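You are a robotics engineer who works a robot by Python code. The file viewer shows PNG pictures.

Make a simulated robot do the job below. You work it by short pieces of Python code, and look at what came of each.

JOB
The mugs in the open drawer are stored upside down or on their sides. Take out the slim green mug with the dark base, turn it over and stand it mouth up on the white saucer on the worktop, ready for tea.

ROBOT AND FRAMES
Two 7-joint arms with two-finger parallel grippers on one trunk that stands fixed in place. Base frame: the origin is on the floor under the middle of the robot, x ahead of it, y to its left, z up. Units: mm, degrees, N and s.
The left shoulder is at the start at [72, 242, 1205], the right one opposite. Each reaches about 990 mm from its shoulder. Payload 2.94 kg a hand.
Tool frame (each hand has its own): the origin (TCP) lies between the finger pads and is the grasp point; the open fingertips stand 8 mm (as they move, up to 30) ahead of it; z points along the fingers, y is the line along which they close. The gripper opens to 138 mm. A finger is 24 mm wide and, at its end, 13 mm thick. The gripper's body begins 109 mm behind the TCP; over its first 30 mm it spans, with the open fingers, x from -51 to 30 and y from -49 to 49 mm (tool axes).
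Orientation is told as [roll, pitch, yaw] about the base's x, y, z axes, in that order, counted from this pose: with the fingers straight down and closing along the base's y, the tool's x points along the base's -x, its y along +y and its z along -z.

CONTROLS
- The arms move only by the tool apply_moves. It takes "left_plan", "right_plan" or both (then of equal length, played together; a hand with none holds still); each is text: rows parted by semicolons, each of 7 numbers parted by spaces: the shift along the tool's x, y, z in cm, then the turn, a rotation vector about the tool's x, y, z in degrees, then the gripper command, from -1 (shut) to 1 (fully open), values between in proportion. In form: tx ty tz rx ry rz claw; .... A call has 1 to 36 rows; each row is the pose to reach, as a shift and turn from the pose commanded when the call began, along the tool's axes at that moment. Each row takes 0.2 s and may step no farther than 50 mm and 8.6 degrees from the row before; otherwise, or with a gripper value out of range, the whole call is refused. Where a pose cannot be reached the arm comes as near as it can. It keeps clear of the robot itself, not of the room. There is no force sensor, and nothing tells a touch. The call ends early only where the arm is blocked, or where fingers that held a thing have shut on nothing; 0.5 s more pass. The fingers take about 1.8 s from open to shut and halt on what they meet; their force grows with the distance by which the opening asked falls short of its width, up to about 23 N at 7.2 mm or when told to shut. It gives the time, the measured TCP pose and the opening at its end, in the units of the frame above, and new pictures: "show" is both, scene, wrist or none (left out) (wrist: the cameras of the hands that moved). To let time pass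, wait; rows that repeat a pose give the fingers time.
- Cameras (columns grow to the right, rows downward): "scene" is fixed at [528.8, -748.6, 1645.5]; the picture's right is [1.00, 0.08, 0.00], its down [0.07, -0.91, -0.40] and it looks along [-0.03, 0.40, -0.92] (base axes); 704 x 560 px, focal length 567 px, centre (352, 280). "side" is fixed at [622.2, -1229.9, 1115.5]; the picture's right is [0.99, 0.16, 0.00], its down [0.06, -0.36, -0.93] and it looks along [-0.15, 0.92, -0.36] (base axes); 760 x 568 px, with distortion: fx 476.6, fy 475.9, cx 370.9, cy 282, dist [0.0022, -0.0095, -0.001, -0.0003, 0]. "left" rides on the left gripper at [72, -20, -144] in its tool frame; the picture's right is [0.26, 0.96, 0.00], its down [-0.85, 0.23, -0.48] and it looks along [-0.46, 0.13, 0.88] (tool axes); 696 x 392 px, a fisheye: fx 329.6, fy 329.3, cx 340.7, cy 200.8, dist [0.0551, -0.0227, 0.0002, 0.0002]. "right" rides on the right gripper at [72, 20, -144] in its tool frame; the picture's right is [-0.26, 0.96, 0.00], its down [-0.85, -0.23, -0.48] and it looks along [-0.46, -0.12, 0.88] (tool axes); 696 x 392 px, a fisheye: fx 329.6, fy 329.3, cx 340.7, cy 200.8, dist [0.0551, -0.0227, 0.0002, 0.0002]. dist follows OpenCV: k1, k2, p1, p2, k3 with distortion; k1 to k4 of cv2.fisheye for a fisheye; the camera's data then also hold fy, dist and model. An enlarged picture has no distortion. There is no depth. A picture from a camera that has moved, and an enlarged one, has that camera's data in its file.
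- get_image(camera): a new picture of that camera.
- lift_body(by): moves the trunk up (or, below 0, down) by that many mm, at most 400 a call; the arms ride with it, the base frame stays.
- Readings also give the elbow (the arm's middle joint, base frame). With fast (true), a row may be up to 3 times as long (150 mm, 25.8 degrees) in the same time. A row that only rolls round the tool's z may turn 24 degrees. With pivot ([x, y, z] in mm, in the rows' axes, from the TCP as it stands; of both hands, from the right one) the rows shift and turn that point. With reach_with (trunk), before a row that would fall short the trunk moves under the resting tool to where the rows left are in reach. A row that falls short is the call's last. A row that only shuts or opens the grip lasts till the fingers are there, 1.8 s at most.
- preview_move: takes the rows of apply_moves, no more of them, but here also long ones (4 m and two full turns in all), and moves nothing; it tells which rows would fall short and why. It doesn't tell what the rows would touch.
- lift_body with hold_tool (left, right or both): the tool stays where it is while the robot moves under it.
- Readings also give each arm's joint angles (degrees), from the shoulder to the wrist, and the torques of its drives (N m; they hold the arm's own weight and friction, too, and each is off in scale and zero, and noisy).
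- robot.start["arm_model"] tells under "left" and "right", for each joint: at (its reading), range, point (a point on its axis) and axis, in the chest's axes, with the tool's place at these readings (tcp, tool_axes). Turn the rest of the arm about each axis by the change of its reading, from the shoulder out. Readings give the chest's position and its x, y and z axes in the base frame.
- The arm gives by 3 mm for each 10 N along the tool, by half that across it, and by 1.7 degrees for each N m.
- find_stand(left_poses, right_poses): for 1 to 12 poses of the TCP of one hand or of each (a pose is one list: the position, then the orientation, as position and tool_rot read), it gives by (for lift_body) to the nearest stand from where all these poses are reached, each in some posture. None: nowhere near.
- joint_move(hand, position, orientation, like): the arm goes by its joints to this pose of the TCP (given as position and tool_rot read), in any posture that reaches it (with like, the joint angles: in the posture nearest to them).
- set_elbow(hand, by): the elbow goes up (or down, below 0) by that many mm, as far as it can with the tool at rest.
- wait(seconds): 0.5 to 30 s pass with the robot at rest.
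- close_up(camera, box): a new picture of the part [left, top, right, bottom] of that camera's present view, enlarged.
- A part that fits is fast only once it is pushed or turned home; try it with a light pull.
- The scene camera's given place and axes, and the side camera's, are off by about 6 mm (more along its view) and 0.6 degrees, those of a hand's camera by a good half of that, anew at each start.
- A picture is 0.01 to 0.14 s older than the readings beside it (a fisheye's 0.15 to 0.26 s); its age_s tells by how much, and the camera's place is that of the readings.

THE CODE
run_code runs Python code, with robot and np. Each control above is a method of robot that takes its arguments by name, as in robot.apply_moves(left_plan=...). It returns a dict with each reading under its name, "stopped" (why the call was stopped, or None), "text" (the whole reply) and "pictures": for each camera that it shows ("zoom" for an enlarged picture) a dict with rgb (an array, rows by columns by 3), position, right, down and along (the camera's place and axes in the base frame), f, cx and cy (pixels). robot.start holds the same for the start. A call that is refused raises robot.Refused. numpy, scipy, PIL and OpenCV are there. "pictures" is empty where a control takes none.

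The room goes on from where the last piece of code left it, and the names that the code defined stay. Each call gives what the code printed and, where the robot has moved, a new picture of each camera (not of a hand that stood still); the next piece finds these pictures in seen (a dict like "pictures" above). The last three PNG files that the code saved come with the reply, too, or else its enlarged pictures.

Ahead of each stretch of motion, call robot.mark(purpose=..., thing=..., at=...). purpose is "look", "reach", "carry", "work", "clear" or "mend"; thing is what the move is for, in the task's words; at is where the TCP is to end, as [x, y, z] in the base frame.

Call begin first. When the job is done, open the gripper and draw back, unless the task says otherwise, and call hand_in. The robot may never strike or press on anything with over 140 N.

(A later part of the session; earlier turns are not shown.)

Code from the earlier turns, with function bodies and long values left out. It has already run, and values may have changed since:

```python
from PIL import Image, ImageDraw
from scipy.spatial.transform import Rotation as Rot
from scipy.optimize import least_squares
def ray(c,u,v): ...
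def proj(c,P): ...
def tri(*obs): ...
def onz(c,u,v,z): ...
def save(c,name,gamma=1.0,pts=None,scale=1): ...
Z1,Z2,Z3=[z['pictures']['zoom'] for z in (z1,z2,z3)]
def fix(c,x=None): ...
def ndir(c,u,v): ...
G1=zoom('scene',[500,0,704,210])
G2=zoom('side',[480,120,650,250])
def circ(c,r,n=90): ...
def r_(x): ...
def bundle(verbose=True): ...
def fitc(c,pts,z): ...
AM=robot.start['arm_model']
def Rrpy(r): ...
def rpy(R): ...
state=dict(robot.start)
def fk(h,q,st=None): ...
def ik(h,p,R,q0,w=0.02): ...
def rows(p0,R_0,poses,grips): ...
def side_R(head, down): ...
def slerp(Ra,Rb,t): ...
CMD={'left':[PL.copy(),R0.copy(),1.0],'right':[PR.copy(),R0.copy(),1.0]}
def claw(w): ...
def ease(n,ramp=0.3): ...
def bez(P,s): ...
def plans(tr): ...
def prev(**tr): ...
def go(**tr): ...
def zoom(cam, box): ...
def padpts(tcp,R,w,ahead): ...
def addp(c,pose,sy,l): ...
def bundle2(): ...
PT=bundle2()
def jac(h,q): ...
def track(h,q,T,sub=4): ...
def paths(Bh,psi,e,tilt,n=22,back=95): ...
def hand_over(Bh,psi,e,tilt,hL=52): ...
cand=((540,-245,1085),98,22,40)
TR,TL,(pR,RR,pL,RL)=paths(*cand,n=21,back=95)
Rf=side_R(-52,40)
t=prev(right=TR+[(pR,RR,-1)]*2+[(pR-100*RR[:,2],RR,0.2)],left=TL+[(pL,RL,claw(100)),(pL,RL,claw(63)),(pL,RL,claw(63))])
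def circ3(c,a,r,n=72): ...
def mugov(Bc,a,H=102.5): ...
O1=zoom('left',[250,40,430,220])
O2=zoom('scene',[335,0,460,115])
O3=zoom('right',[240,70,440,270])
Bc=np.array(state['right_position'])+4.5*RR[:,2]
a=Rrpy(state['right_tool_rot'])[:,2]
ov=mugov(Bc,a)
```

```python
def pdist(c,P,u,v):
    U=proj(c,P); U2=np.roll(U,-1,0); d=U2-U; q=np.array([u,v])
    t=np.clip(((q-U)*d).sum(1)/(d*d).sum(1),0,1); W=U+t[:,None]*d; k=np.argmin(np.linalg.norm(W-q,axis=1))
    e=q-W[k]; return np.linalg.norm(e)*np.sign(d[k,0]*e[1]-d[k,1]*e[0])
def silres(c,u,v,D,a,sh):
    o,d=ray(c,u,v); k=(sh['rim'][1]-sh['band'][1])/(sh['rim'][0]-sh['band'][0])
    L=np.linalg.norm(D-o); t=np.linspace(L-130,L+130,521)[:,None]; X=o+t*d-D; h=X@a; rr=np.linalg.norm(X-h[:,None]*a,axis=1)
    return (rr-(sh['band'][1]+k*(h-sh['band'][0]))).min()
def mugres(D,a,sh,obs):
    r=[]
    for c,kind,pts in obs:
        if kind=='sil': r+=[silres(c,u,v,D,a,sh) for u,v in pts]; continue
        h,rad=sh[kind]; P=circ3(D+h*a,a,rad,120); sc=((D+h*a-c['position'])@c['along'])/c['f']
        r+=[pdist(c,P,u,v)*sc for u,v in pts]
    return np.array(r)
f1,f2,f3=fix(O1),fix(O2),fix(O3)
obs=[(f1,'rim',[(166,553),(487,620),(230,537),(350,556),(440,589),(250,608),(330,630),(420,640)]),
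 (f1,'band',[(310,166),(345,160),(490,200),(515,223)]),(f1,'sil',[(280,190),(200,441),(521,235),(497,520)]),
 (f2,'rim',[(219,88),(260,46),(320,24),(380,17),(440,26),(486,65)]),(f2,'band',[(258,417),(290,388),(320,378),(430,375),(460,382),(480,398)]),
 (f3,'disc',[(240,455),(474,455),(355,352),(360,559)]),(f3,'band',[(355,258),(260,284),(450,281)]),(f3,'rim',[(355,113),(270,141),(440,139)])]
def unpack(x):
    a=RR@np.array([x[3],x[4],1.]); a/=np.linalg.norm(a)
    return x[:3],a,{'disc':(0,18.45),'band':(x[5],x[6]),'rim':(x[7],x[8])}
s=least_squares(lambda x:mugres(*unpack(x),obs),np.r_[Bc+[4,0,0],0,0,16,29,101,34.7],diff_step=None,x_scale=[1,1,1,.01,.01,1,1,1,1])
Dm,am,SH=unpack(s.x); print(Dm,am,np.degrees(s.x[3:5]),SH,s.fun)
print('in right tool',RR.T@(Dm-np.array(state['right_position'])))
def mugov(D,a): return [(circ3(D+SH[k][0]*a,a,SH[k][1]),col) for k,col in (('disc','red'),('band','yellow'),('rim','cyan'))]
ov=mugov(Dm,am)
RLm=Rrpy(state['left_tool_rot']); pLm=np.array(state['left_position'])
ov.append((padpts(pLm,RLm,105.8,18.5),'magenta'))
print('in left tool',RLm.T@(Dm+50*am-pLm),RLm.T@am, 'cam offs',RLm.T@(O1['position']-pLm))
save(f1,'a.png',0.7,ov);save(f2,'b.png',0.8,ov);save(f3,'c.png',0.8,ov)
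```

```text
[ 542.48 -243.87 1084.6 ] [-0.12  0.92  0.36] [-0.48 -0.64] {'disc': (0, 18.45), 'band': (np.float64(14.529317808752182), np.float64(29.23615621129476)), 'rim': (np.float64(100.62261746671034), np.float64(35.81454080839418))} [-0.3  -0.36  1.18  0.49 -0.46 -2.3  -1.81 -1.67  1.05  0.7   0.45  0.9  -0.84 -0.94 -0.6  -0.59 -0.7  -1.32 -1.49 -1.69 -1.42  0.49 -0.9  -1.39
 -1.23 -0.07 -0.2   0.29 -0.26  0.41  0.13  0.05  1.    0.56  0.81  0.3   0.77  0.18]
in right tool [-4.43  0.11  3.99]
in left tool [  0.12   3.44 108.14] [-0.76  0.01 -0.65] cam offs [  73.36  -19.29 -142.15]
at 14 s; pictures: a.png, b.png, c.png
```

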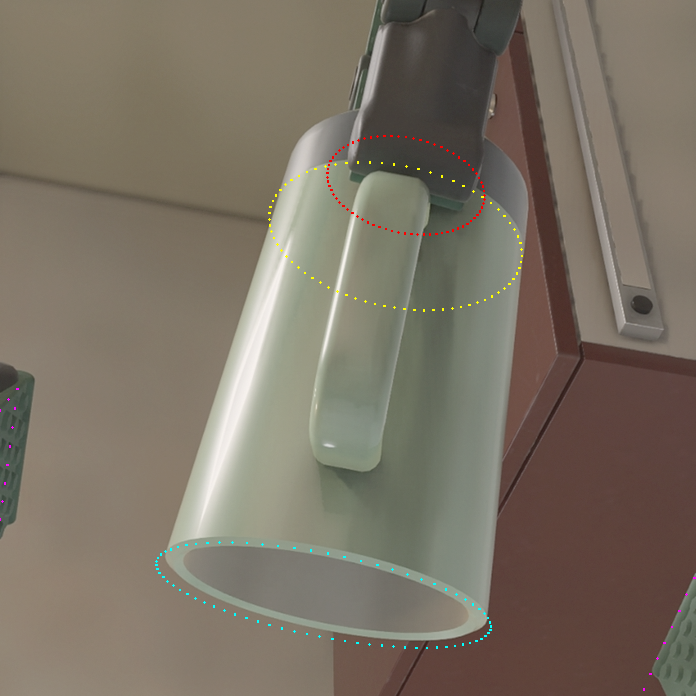

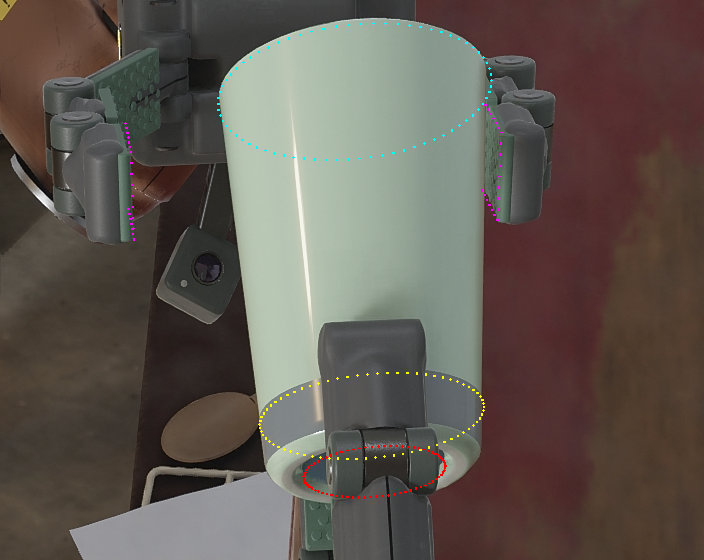

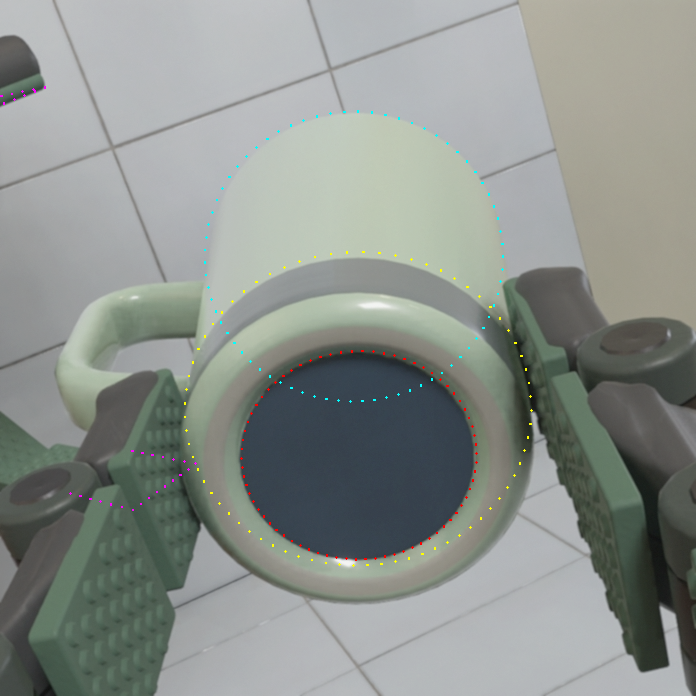

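```python
l0=CMD['left'][0].copy(); s=ease(6,0.4)
T=[(l0+RL@[0,3.0*min(1,si*2),95*si],RL,claw(105-21*si)) for si in s]
T.append((T[-1][0],RL,claw(80))); T.append((T[-1][0],RL,-1))
if 'every row' in prev(left=T):
    robot.mark(purpose='reach',thing='slim green mug with the dark base',at=list(T[-1][0]))
    r=go(left=T)
    Q1=zoom('left',[210,50,490,350]); Q2=zoom('scene',[335,0,460,115]); Q3=zoom('right',[220,50,440,270])
    ov=mugov(Dm,am)
    save(fix(Q1),'a.png',0.7,ov);save(fix(Q2),'b.png',0.8,ov);save(fix(Q3),'c.png',0.8,ov)
```

```text
left 8 rows, max step 22.3 mm 0.0 deg
every row is in reach
left 8 rows, max step 22.3 mm 0.0 deg
time_s: 17.3
left_position: [535.6, -185.3, 1097.2]
left_tool_rot: [179.8, -62.1, 97.9]
left_grip_width: 63.7
left_joint angles: [39.1, 17.7, -51.3, 95.5, -4.1, 25.2, 48.5]
left_joint torques: [19.73, -2.7, 9.42, 9.41, -0.11, 0.52, -0.16]
left_elbow: [294.1, 307.3, 898.0]
right_position: [538.8, -248.3, 1083.3]
right_tool_rot: [112.0, 0.2, 7.7]
right_grip_width: 58.0
right_joint angles: [26.3, 42.3, 5.7, 84.7, 153.6, -89.3, 22.0]
right_joint torques: [19.66, 15.33, 8.88, 7.61, 2.45, 0.23, -0.02]
right_elbow: [217.1, -488.8, 948.5]
left joints allow a turn about the tool's z of: [240.0, -180.0]
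trunk travel left (down, up): [-358.0, 376.0]
chest position: [27.6, -0.6, 1188.1]
chest axes: [[0.9968, 0.0, -0.0801], [0.0, 1.0, 0.0003], [0.0801, -0.0003, 0.9968]]
at 17 s; pictures: scene, left, side, a.png, b.png, c.png
```

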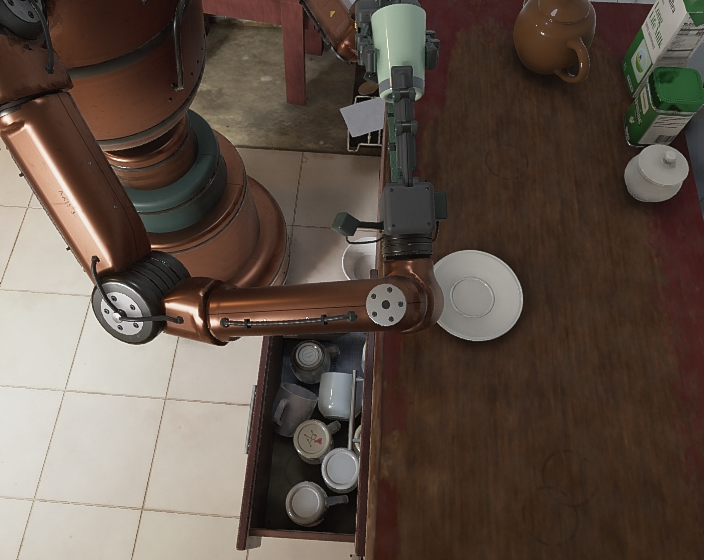

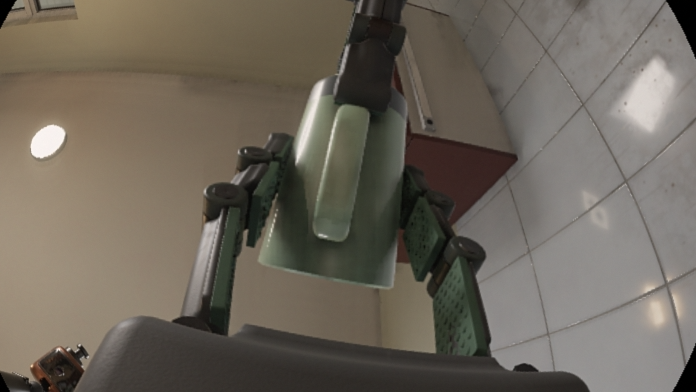

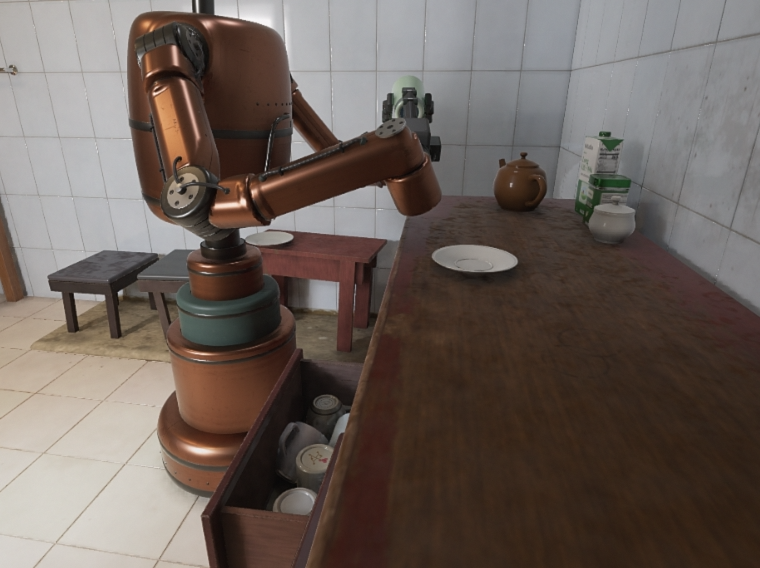

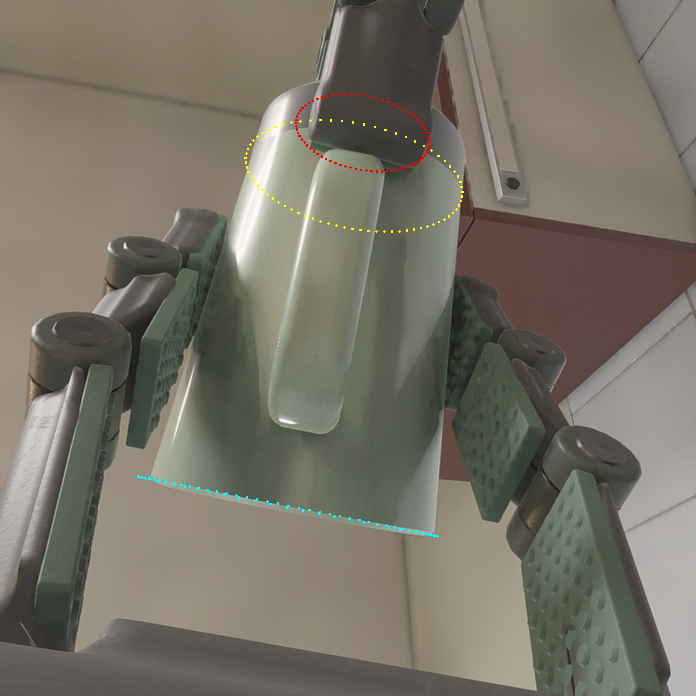

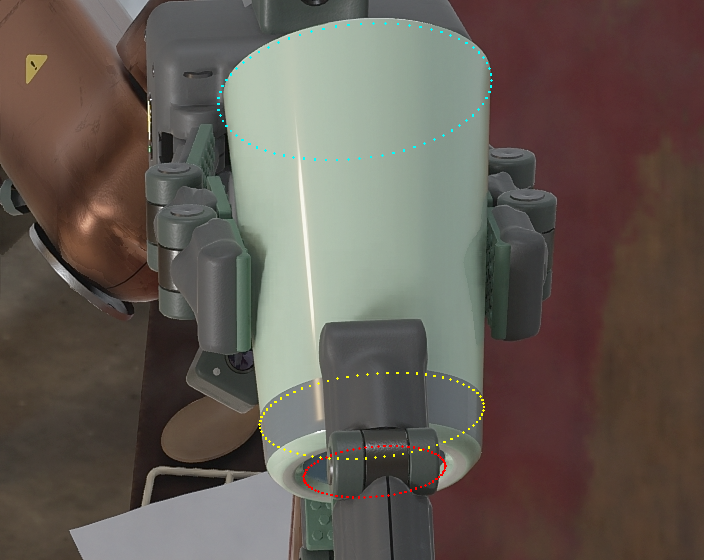

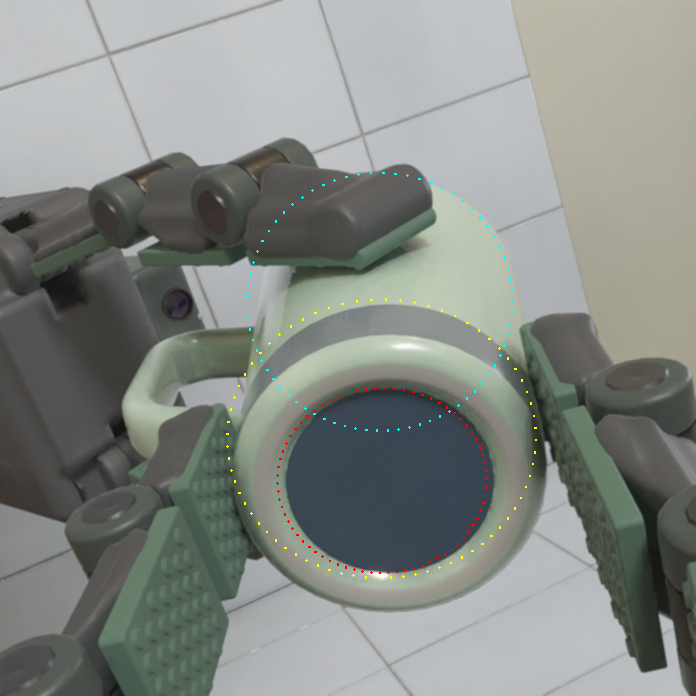

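```python
r0=CMD['right'][0].copy(); end=np.array([400,-450,1040.])
s=ease(9,0.35)
P=bez([r0,r0-110*RR[:,2],r0-140*RR[:,2]+[-40,0,5],end],s)
T=[(r0,RR,claw(85))]+[(p,RR,claw(85+25*si)) for p,si in zip(P,s)]
print([ (RR.T@(p-r0)).round() for p in P[:4]])
if 'every row' in prev(right=T):
    robot.mark(purpose='clear',thing='slim green mug with the dark base',at=list(end))
    r=go(right=T)
    U1=zoom('left',[210,50,490,350]); U2=zoom('scene',[335,0,460,115]); U3=zoom('side',[375,65,445,130])
    save(fix(U1),'a.png',0.7,ov);save(fix(U2),'b.png',0.8,ov);save(fix(U3),'c.png',0.8,ov)
```

```text
[array([  0.,   0., -10.]), array([  2.,   0., -37.]), array([ 10.,   1., -75.]), array([  31.,    4., -109.])]
right 10 rows, max step 40.8 mm 0.0 deg
every row is in reach
right 10 rows, max step 40.8 mm 0.0 deg
time_s: 20.4
left_position: [535.5, -185.7, 1096.7]
left_tool_rot: [179.8, -62.1, 98.0]
left_grip_width: 63.7
left_joint angles: [39.1, 17.7, -51.3, 95.6, -4.1, 25.1, 48.5]
left_joint torques: [20.01, -3.68, 8.77, 11.45, -0.28, 0.95, -0.12]
left_elbow: [291.1, 310.3, 897.9]
right_position: [397.9, -447.3, 1039.3]
right_tool_rot: [111.8, 0.1, 8.1]
right_grip_width: 109.5
right_joint angles: [8.3, 49.5, 25.3, 75.3, 163.6, -115.4, 25.4]
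right_joint torques: [11.53, 22.11, 7.56, 6.26, 1.91, 0.58, 0.01]
right_elbow: [106.0, -540.9, 955.7]
right joints allow a turn about the tool's z of: [140.0, -190.0]
trunk travel left (down, up): [-358.0, 376.0]
chest position: [28.8, -1.4, 1186.5]
chest axes: [[0.9968, 0.0001, -0.0804], [-0.0001, 1.0, 0.0005], [0.0804, -0.0005, 0.9968]]
at 20 s; pictures: scene, right, side, a.png, b.png, c.png
```

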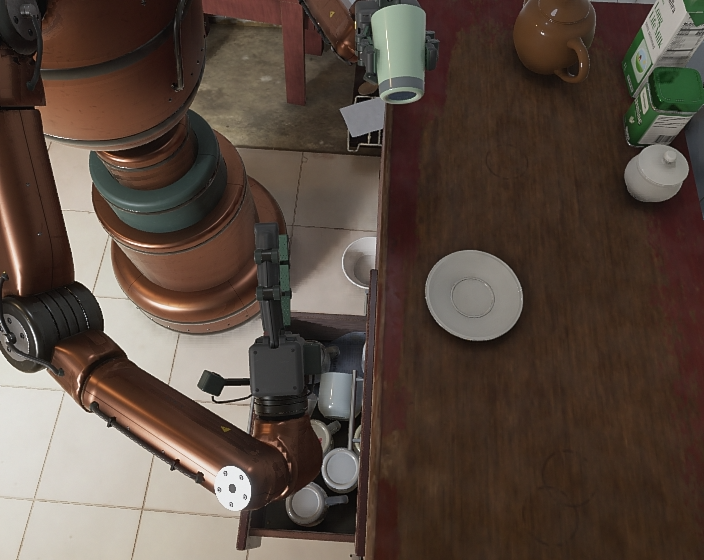

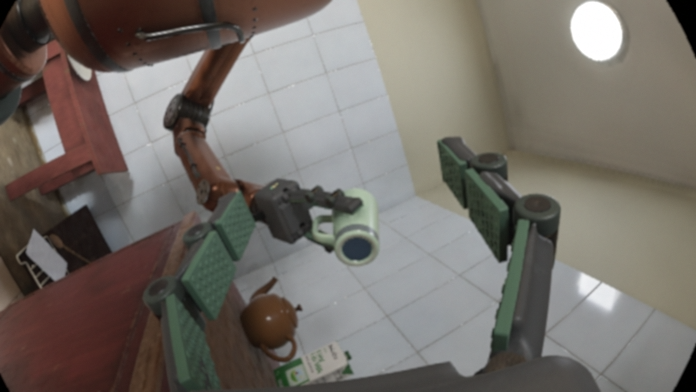

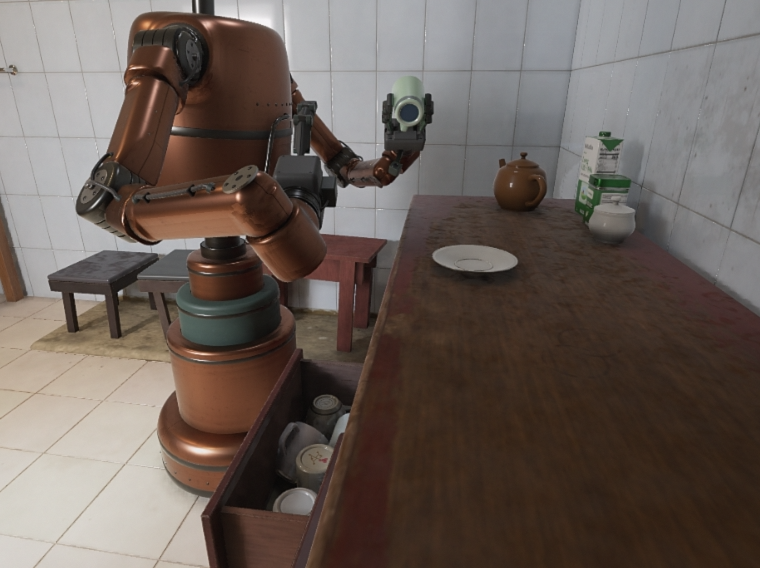

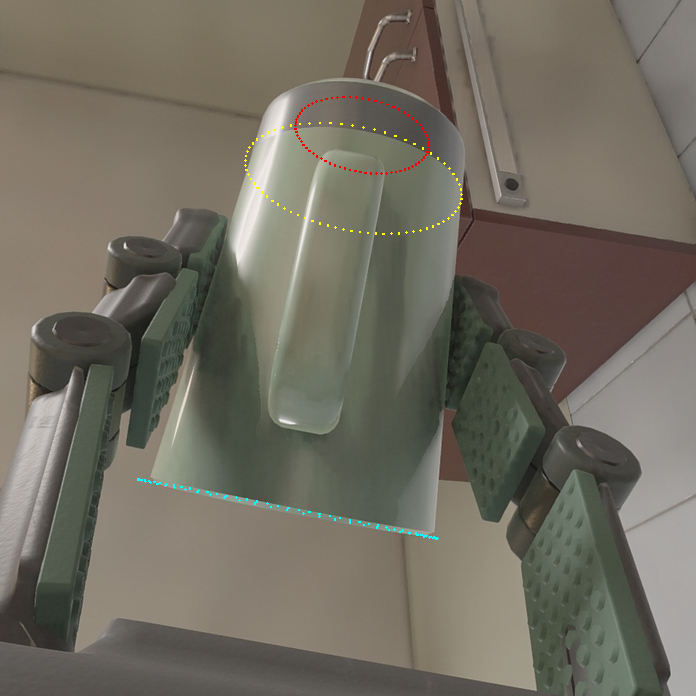

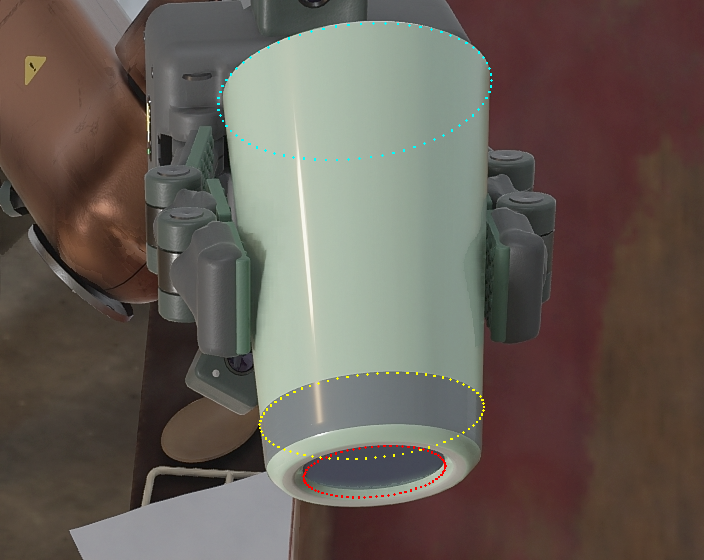

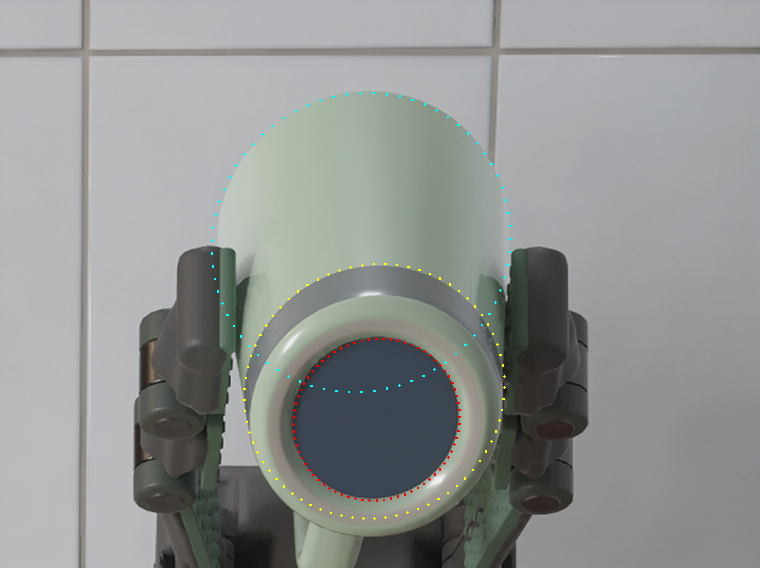

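```python
f1,f2,f3=fix(U1),fix(U2),fix(U3)
obs=[(f1,'band',[(265,137),(300,127),(380,133),(430,154),(455,176)]),(f1,'sil',[(255,147),(158,455),(462,185),(435,520)]),(f1,'rim',[(152,477),(434,530)]),
 (f2,'rim',[(224,88),(260,52),(320,28),(380,21),(440,28),(486,62)]),(f2,'band',[(261,418),(290,391),(330,379),(380,374),(430,378),(470,389)]),(f2,'sil',[(232,170),(256,380),(489,130),(484,370)]),
 (f3,'disc',[(295,420),(459,420),(377,338),(377,499)]),(f3,'band',[(376,264),(300,287),(450,289)]),(f3,'rim',[(365,91),(270,126),(460,127)])]
pLm=np.array(state['left_position']); RLm=Rrpy(state['left_tool_rot'])
def unpack(x):
    a=RR@np.array([x[3]/100,x[4]/100,1.]); a/=np.linalg.norm(a)
    return x[:3]+Dm0,a,{'disc':(0,18.45),'band':(x[5],x[6]),'rim':(x[7],x[8])}
Dm0=Dm.copy()
def numjac(f,x,h=0.05):
    return np.array([(f(x+h*e)-f(x-h*e))/(2*h) for e in np.eye(len(x))]).T
def gn(f,x,n=8):
    x=np.array(x,float)
    for i in range(n):
        J=numjac(f,x); x=x-np.linalg.solve(J.T@J+1e-3*np.eye(len(x)),J.T@f(x))
    return x
ff=lambda x:mugres(*unpack(x),[o for o in obs if not(o[0] is f1 and o[1]=='rim')])
x=gn(ff,[0,0,0,-1,-1,14.5,29,100.6,34.7]); Dm,am,SH=unpack(x); print(Dm,am,SH,ff(x))
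Dt=RLm.T@(Dm-pLm); at_=RLm.T@am; print(Dt,at_*100,'cmd-meas',CMD['left'][0]-pLm,np.degrees(Rot.from_matrix(RLm.T@RL).as_rotvec()))
ov=mugov(Dm,am)+[(circ3(Dm-3*am,am,22.3),'magenta')]
save(f2,'a.png',0.8,ov,scale=1.5);save(f1,'b.png',0.8,ov)
print('teapot', tri((fix(G2),199,152),(fix(G1),345,-12)))
```

```text
[ 542.4  -243.66 1084.84] [-0.11  0.92  0.37] {'disc': (0, 18.45), 'band': (np.float64(14.313309924299862), np.float64(28.99062605237769)), 'rim': (np.float64(101.32104632738597), np.float64(34.73254609853117))} [ 0.01 -0.01  0.24  0.3   0.41 -1.22 -0.86  0.15  0.07 -0.48  0.38  0.16  0.04 -0.25  0.29 -0.23 -0.69 -0.44 -0.03  0.45  0.06  0.12 -0.04  0.
 -0.02  0.34  0.08 -0.03 -0.02 -0.08 -0.67  0.78 -0.26 -0.82  0.46]
[37.79 -1.07 46.03] [-76.38   1.26 -64.53] cmd-meas [-0.71 -0.65  2.15] [-0.2 -0.1  0. ]
teapot (array([815.58,  91.76, 973.05]), array([0.3, 0.3]))
at 20 s; pictures: a.png, b.png
```

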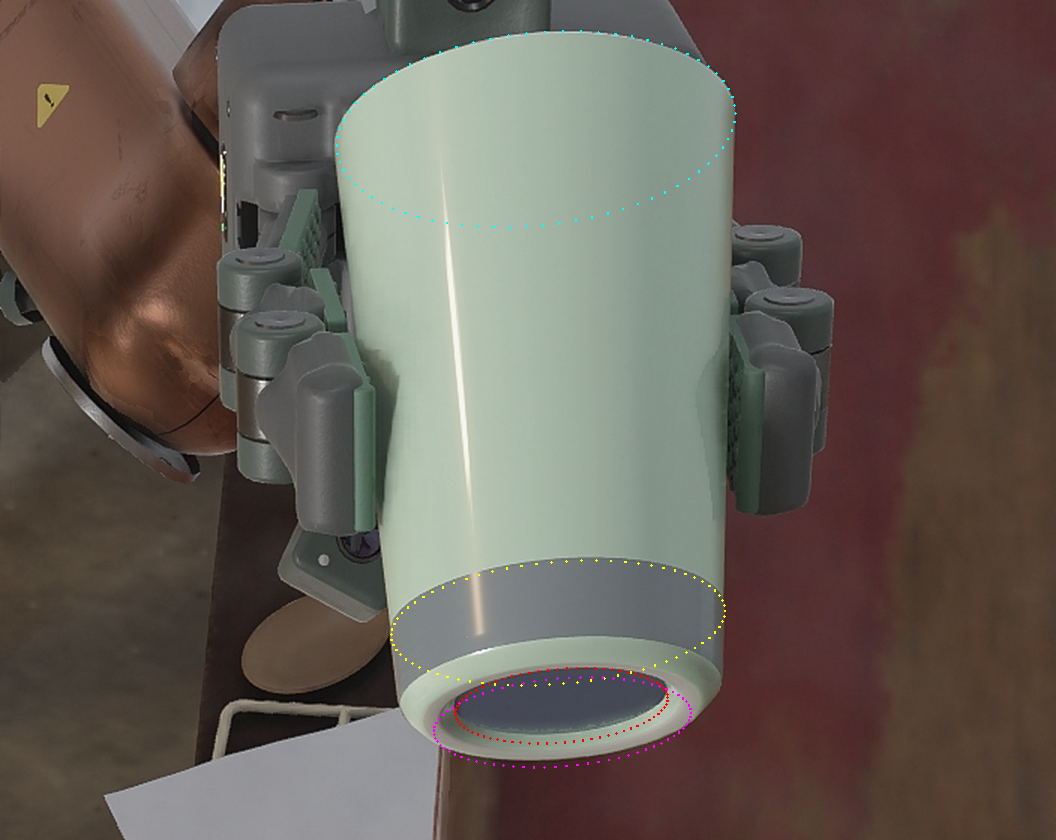

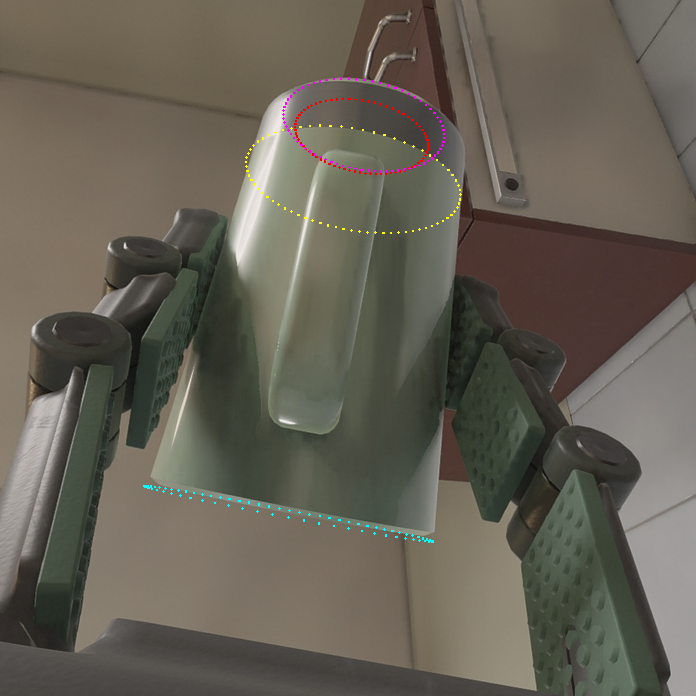

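```python
def align(R,a_t):
    v=R@a_t; ax=np.cross(v,[0,0,1.]); return Rot.from_rotvec(ax/np.linalg.norm(ax)*np.arcsin(np.linalg.norm(ax))).as_matrix()@R
Rf=align(side_R(-52,40),at_); Ft=Dt-2.3*at_
SC=PT['saucer'].copy()
pf=SC-Rf@Ft; hov=pf+[0,0,27]
l0=CMD['left'][0].copy(); s=ease(16,0.3)
P=bez([l0,l0+[90,-120,-5],hov+[0,0,100],hov],s)
T=[(p,slerp(RL,Rf,min(1,si/0.96)),-1) for p,si in zip(P,s)]
print(pf,rpy(Rf))
if 'every row' in prev(left=T+[(pf-[0,0,3],Rf,-1)]):
    robot.mark(purpose='carry',thing='slim green mug with the dark base',at=list(pf))
    r=go(left=T)
    V1=zoom('left',[210,20,490,320]); V2=zoom('scene',[410,205,560,350]); V3=zoom('side',[420,170,535,290])
    pLm=np.array(state['left_position']); RLm=Rrpy(state['left_tool_rot'])
    Dm=pLm+RLm@Dt; am=RLm@at_; print(Dm,am,hov)
    ov=mugov(Dm,am)+[(circ(SC,32.5),'magenta')]
    save(fix(V1),'a.png',0.7,ov);save(fix(V2),'b.png',0.8,ov);save(fix(V3),'c.png',0.8,ov)
```

```text
[ 671.04 -399.28  896.4 ] [  1.12 -49.8  -52.85]
left 17 rows, max step 30.0 mm 6.2 deg
every row is in reach
left 16 rows, max step 27.2 mm 6.2 deg
time_s: 24.9
left_position: [671.5, -398.0, 923.4]
left_tool_rot: [1.1, -49.4, -52.7]
left_grip_width: 63.7
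left_joint angles: [95.7, -3.9, -93.5, 57.6, 53.6, -31.8, 56.3]
left_joint torques: [25.7, 6.75, 10.65, -0.99, -1.6, 0.76, -0.14]
left_elbow: [406.1, 74.2, 1160.6]
right_position: [398.3, -447.3, 1039.3]
right_tool_rot: [112.0, 0.1, 8.0]
right_grip_width: 109.5
right_joint angles: [8.5, 49.5, 25.2, 75.2, 163.7, -115.4, 25.5]
right_joint torques: [11.75, 22.22, 8.02, 6.33, 1.85, 0.61, 0.0]
right_elbow: [110.2, -538.9, 954.2]
left joints allow a turn about the tool's z of: [360.0, -160.0]
trunk travel left (down, up): [-358.0, 376.0]
chest position: [29.1, -1.7, 1186.1]
chest axes: [[0.9967, 0.0, -0.0809], [0.0, 1.0, 0.0007], [0.0809, -0.0007, 0.9967]]
[ 677.63 -406.36  864.74] [ 0.   -0.01  1.  ] [ 671.04 -399.28  923.4 ]
at 25 s; pictures: scene, left, side, a.png, b.png, c.png
```

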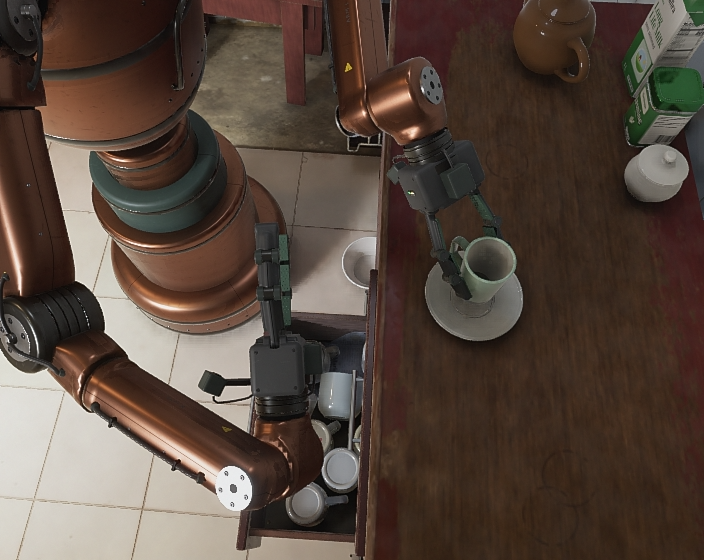

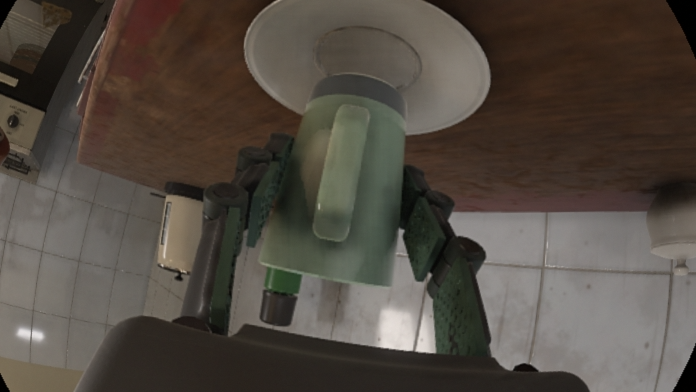

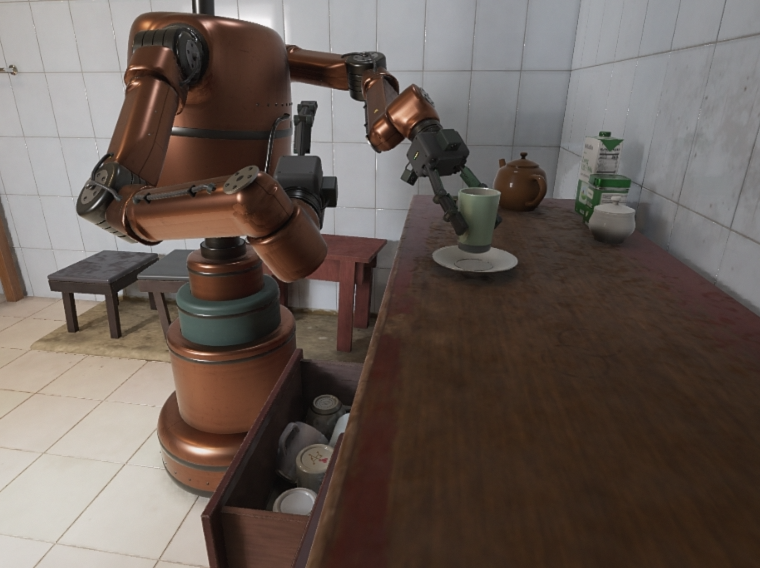

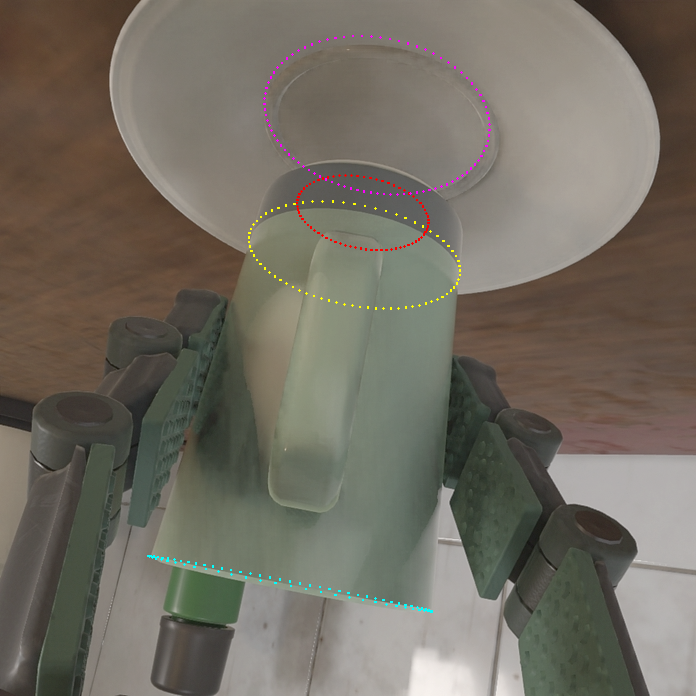

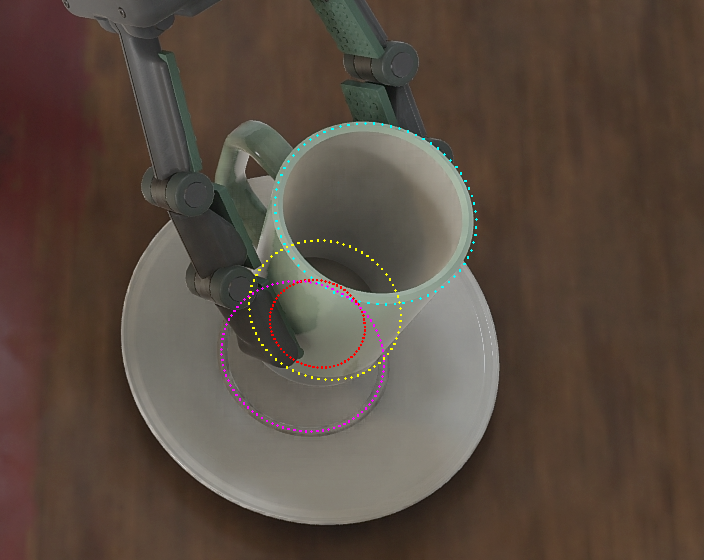

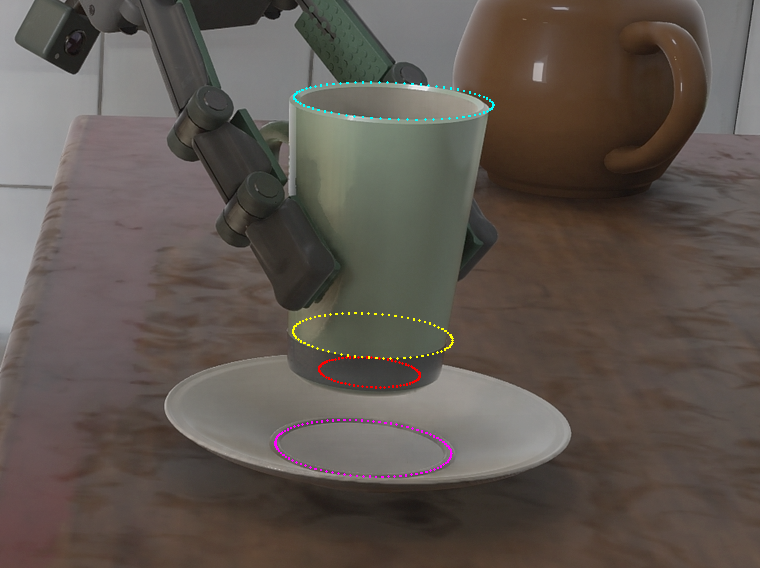

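```python
l0=CMD['left'][0].copy()
T=[(l0+[1.2*f,-1.6*f,-d],Rf,-1) for f,d in ((.4,7),(.8,16),(1,23),(1,26.5),(1,28.5))]
robot.mark(purpose='carry',thing='slim green mug with the dark base',at=list(T[-1][0]))
r=go(left=T)
W1=zoom('left',[270,30,450,170]); W2=zoom('side',[445,235,505,282]); W3=zoom('side',[420,170,535,290])
pLm=np.array(state['left_position']); RLm=Rrpy(state['left_tool_rot'])
Dm=pLm+RLm@Dt; am=RLm@at_; print(Dm,am,T[-1][0])
ov=mugov(Dm,am)+[(circ(SC,32.5),'magenta')]
save(fix(W1),'a.png',0.7);save(fix(W2),'b.png',0.7);save(fix(W3),'c.png',0.8,ov)
```

```text
left 5 rows, max step 9.0 mm 0.0 deg
time_s: 26.1
left_position: [669.8, -400.8, 895.3]
left_tool_rot: [1.0, -49.6, -52.7]
left_grip_width: 63.7
left_joint angles: [92.9, -6.1, -94.3, 54.0, 51.5, -30.1, 56.2]
left_joint torques: [24.73, 5.97, 9.69, -0.75, -1.29, 0.53, -0.15]
left_elbow: [400.3, 69.0, 1140.5]
right_position: [398.1, -447.3, 1039.4]
right_tool_rot: [112.0, 0.0, 8.0]
right_grip_width: 109.5
right_joint angles: [8.5, 49.5, 25.2, 75.2, 163.7, -115.4, 25.5]
right_joint torques: [10.9, 21.86, 8.07, 6.6, 1.86, 0.66, 0.01]
right_elbow: [110.2, -538.9, 954.2]
left joints allow a turn about the tool's z of: [360.0, -150.0]
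trunk travel left (down, up): [-358.0, 376.0]
chest position: [28.9, -1.7, 1186.1]
chest axes: [[0.9967, 0.0001, -0.0807], [0.0, 1.0, 0.0007], [0.0807, -0.0007, 0.9967]]
[ 675.99 -409.37  836.68] [ 0. -0.  1.] [ 672.24 -400.88  894.9 ]
at 26 s; pictures: scene, left, side, a.png, b.png, c.png
```

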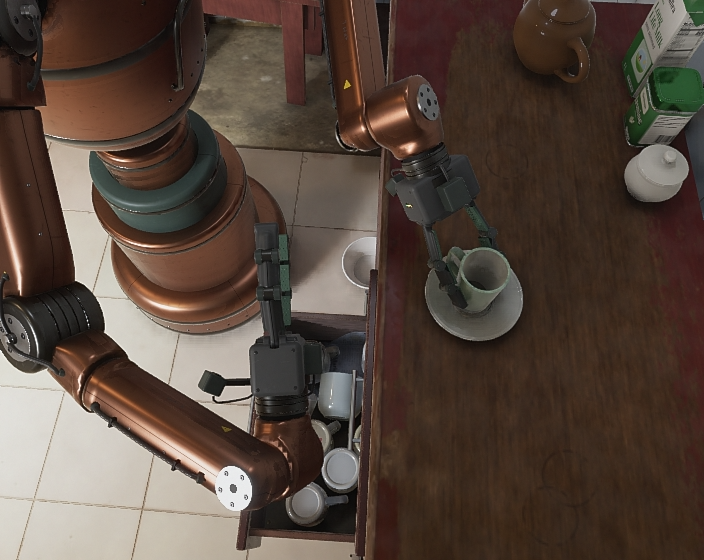

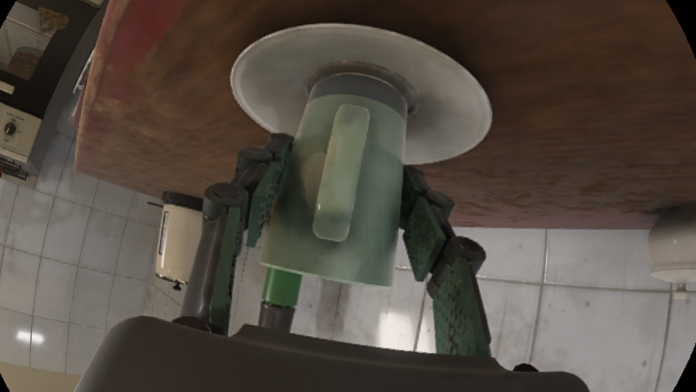

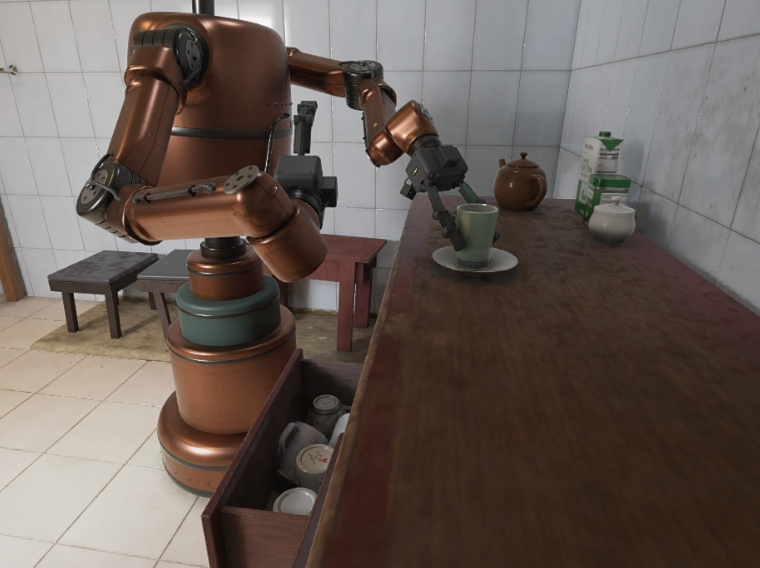

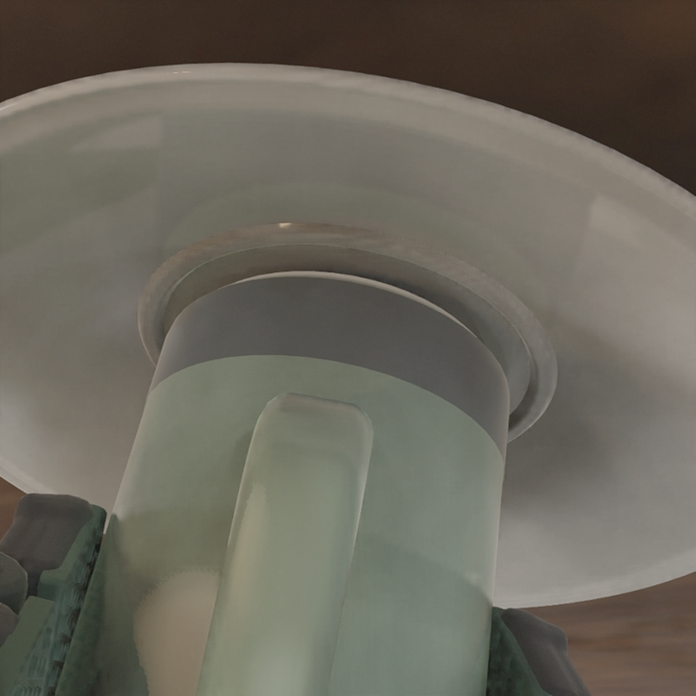

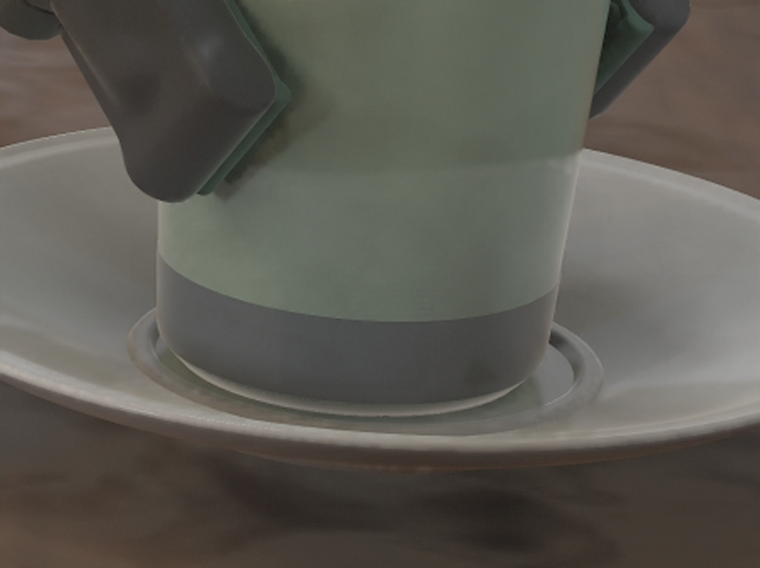

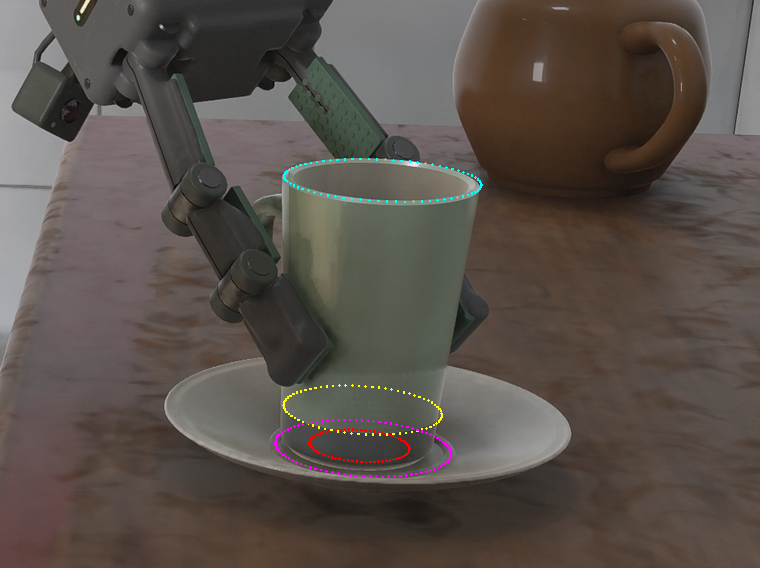

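```python
l0=CMD['left'][0].copy(); s=ease(8,0.4)
end=l0-170*Rf[:,2]+[0,0,15]
T=[(l0,Rf,claw(96))]+[(l0+(end-l0)*si,Rf,claw(96+42*min(1,si*1.5))) for si in s]
if 'every row' in prev(left=T):
    robot.mark(purpose='clear',thing='slim green mug with the dark base',at=list(end))
    r=go(left=T)
    X1=zoom('scene',[410,205,560,350]); X2=zoom('side',[420,170,535,290]); X3=zoom('side',[220,380,370,530])
    ov=mugov(SC+[0,0,1.2],np.array([0,0,1.]))
    save(fix(X1),'a.png',0.8,ov);save(fix(X2),'b.png',0.8,ov)
    Image.fromarray(np.hstack([Z2['rgb'],X3['rgb']])).save('c.png')
```

```text
left 9 rows, max step 31.7 mm 0.0 deg
every row is in reach
left 9 rows, max step 31.7 mm 0.0 deg
time_s: 29.6
left_position: [589.0, -298.8, 1018.9]
left_tool_rot: [1.5, -49.8, -53.0]
left_grip_width: 137.4
left_joint angles: [98.6, 19.3, -87.7, 99.3, 42.6, -48.6, 72.0]
left_joint torques: [23.64, 5.82, 13.02, -0.25, -1.72, 0.1, -0.09]
left_elbow: [443.2, 206.8, 1227.8]
right_position: [398.1, -447.2, 1039.5]
right_tool_rot: [112.0, 0.0, 8.0]
right_grip_width: 109.5
right_joint angles: [8.5, 49.5, 25.2, 75.2, 163.6, -115.5, 25.5]
right_joint torques: [10.77, 22.18, 8.26, 6.31, 1.81, 0.7, -0.03]
right_elbow: [107.8, -538.3, 954.6]
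left joints allow a turn about the tool's z of: [360.0, -160.0]
trunk travel left (down, up): [-358.0, 376.0]
chest position: [28.8, -1.6, 1186.4]
chest axes: [[0.9968, 0.0001, -0.0805], [0.0, 1.0, 0.0006], [0.0805, -0.0006, 0.9968]]
at 30 s; pictures: scene, left, side, a.png, b.png, c.png
```

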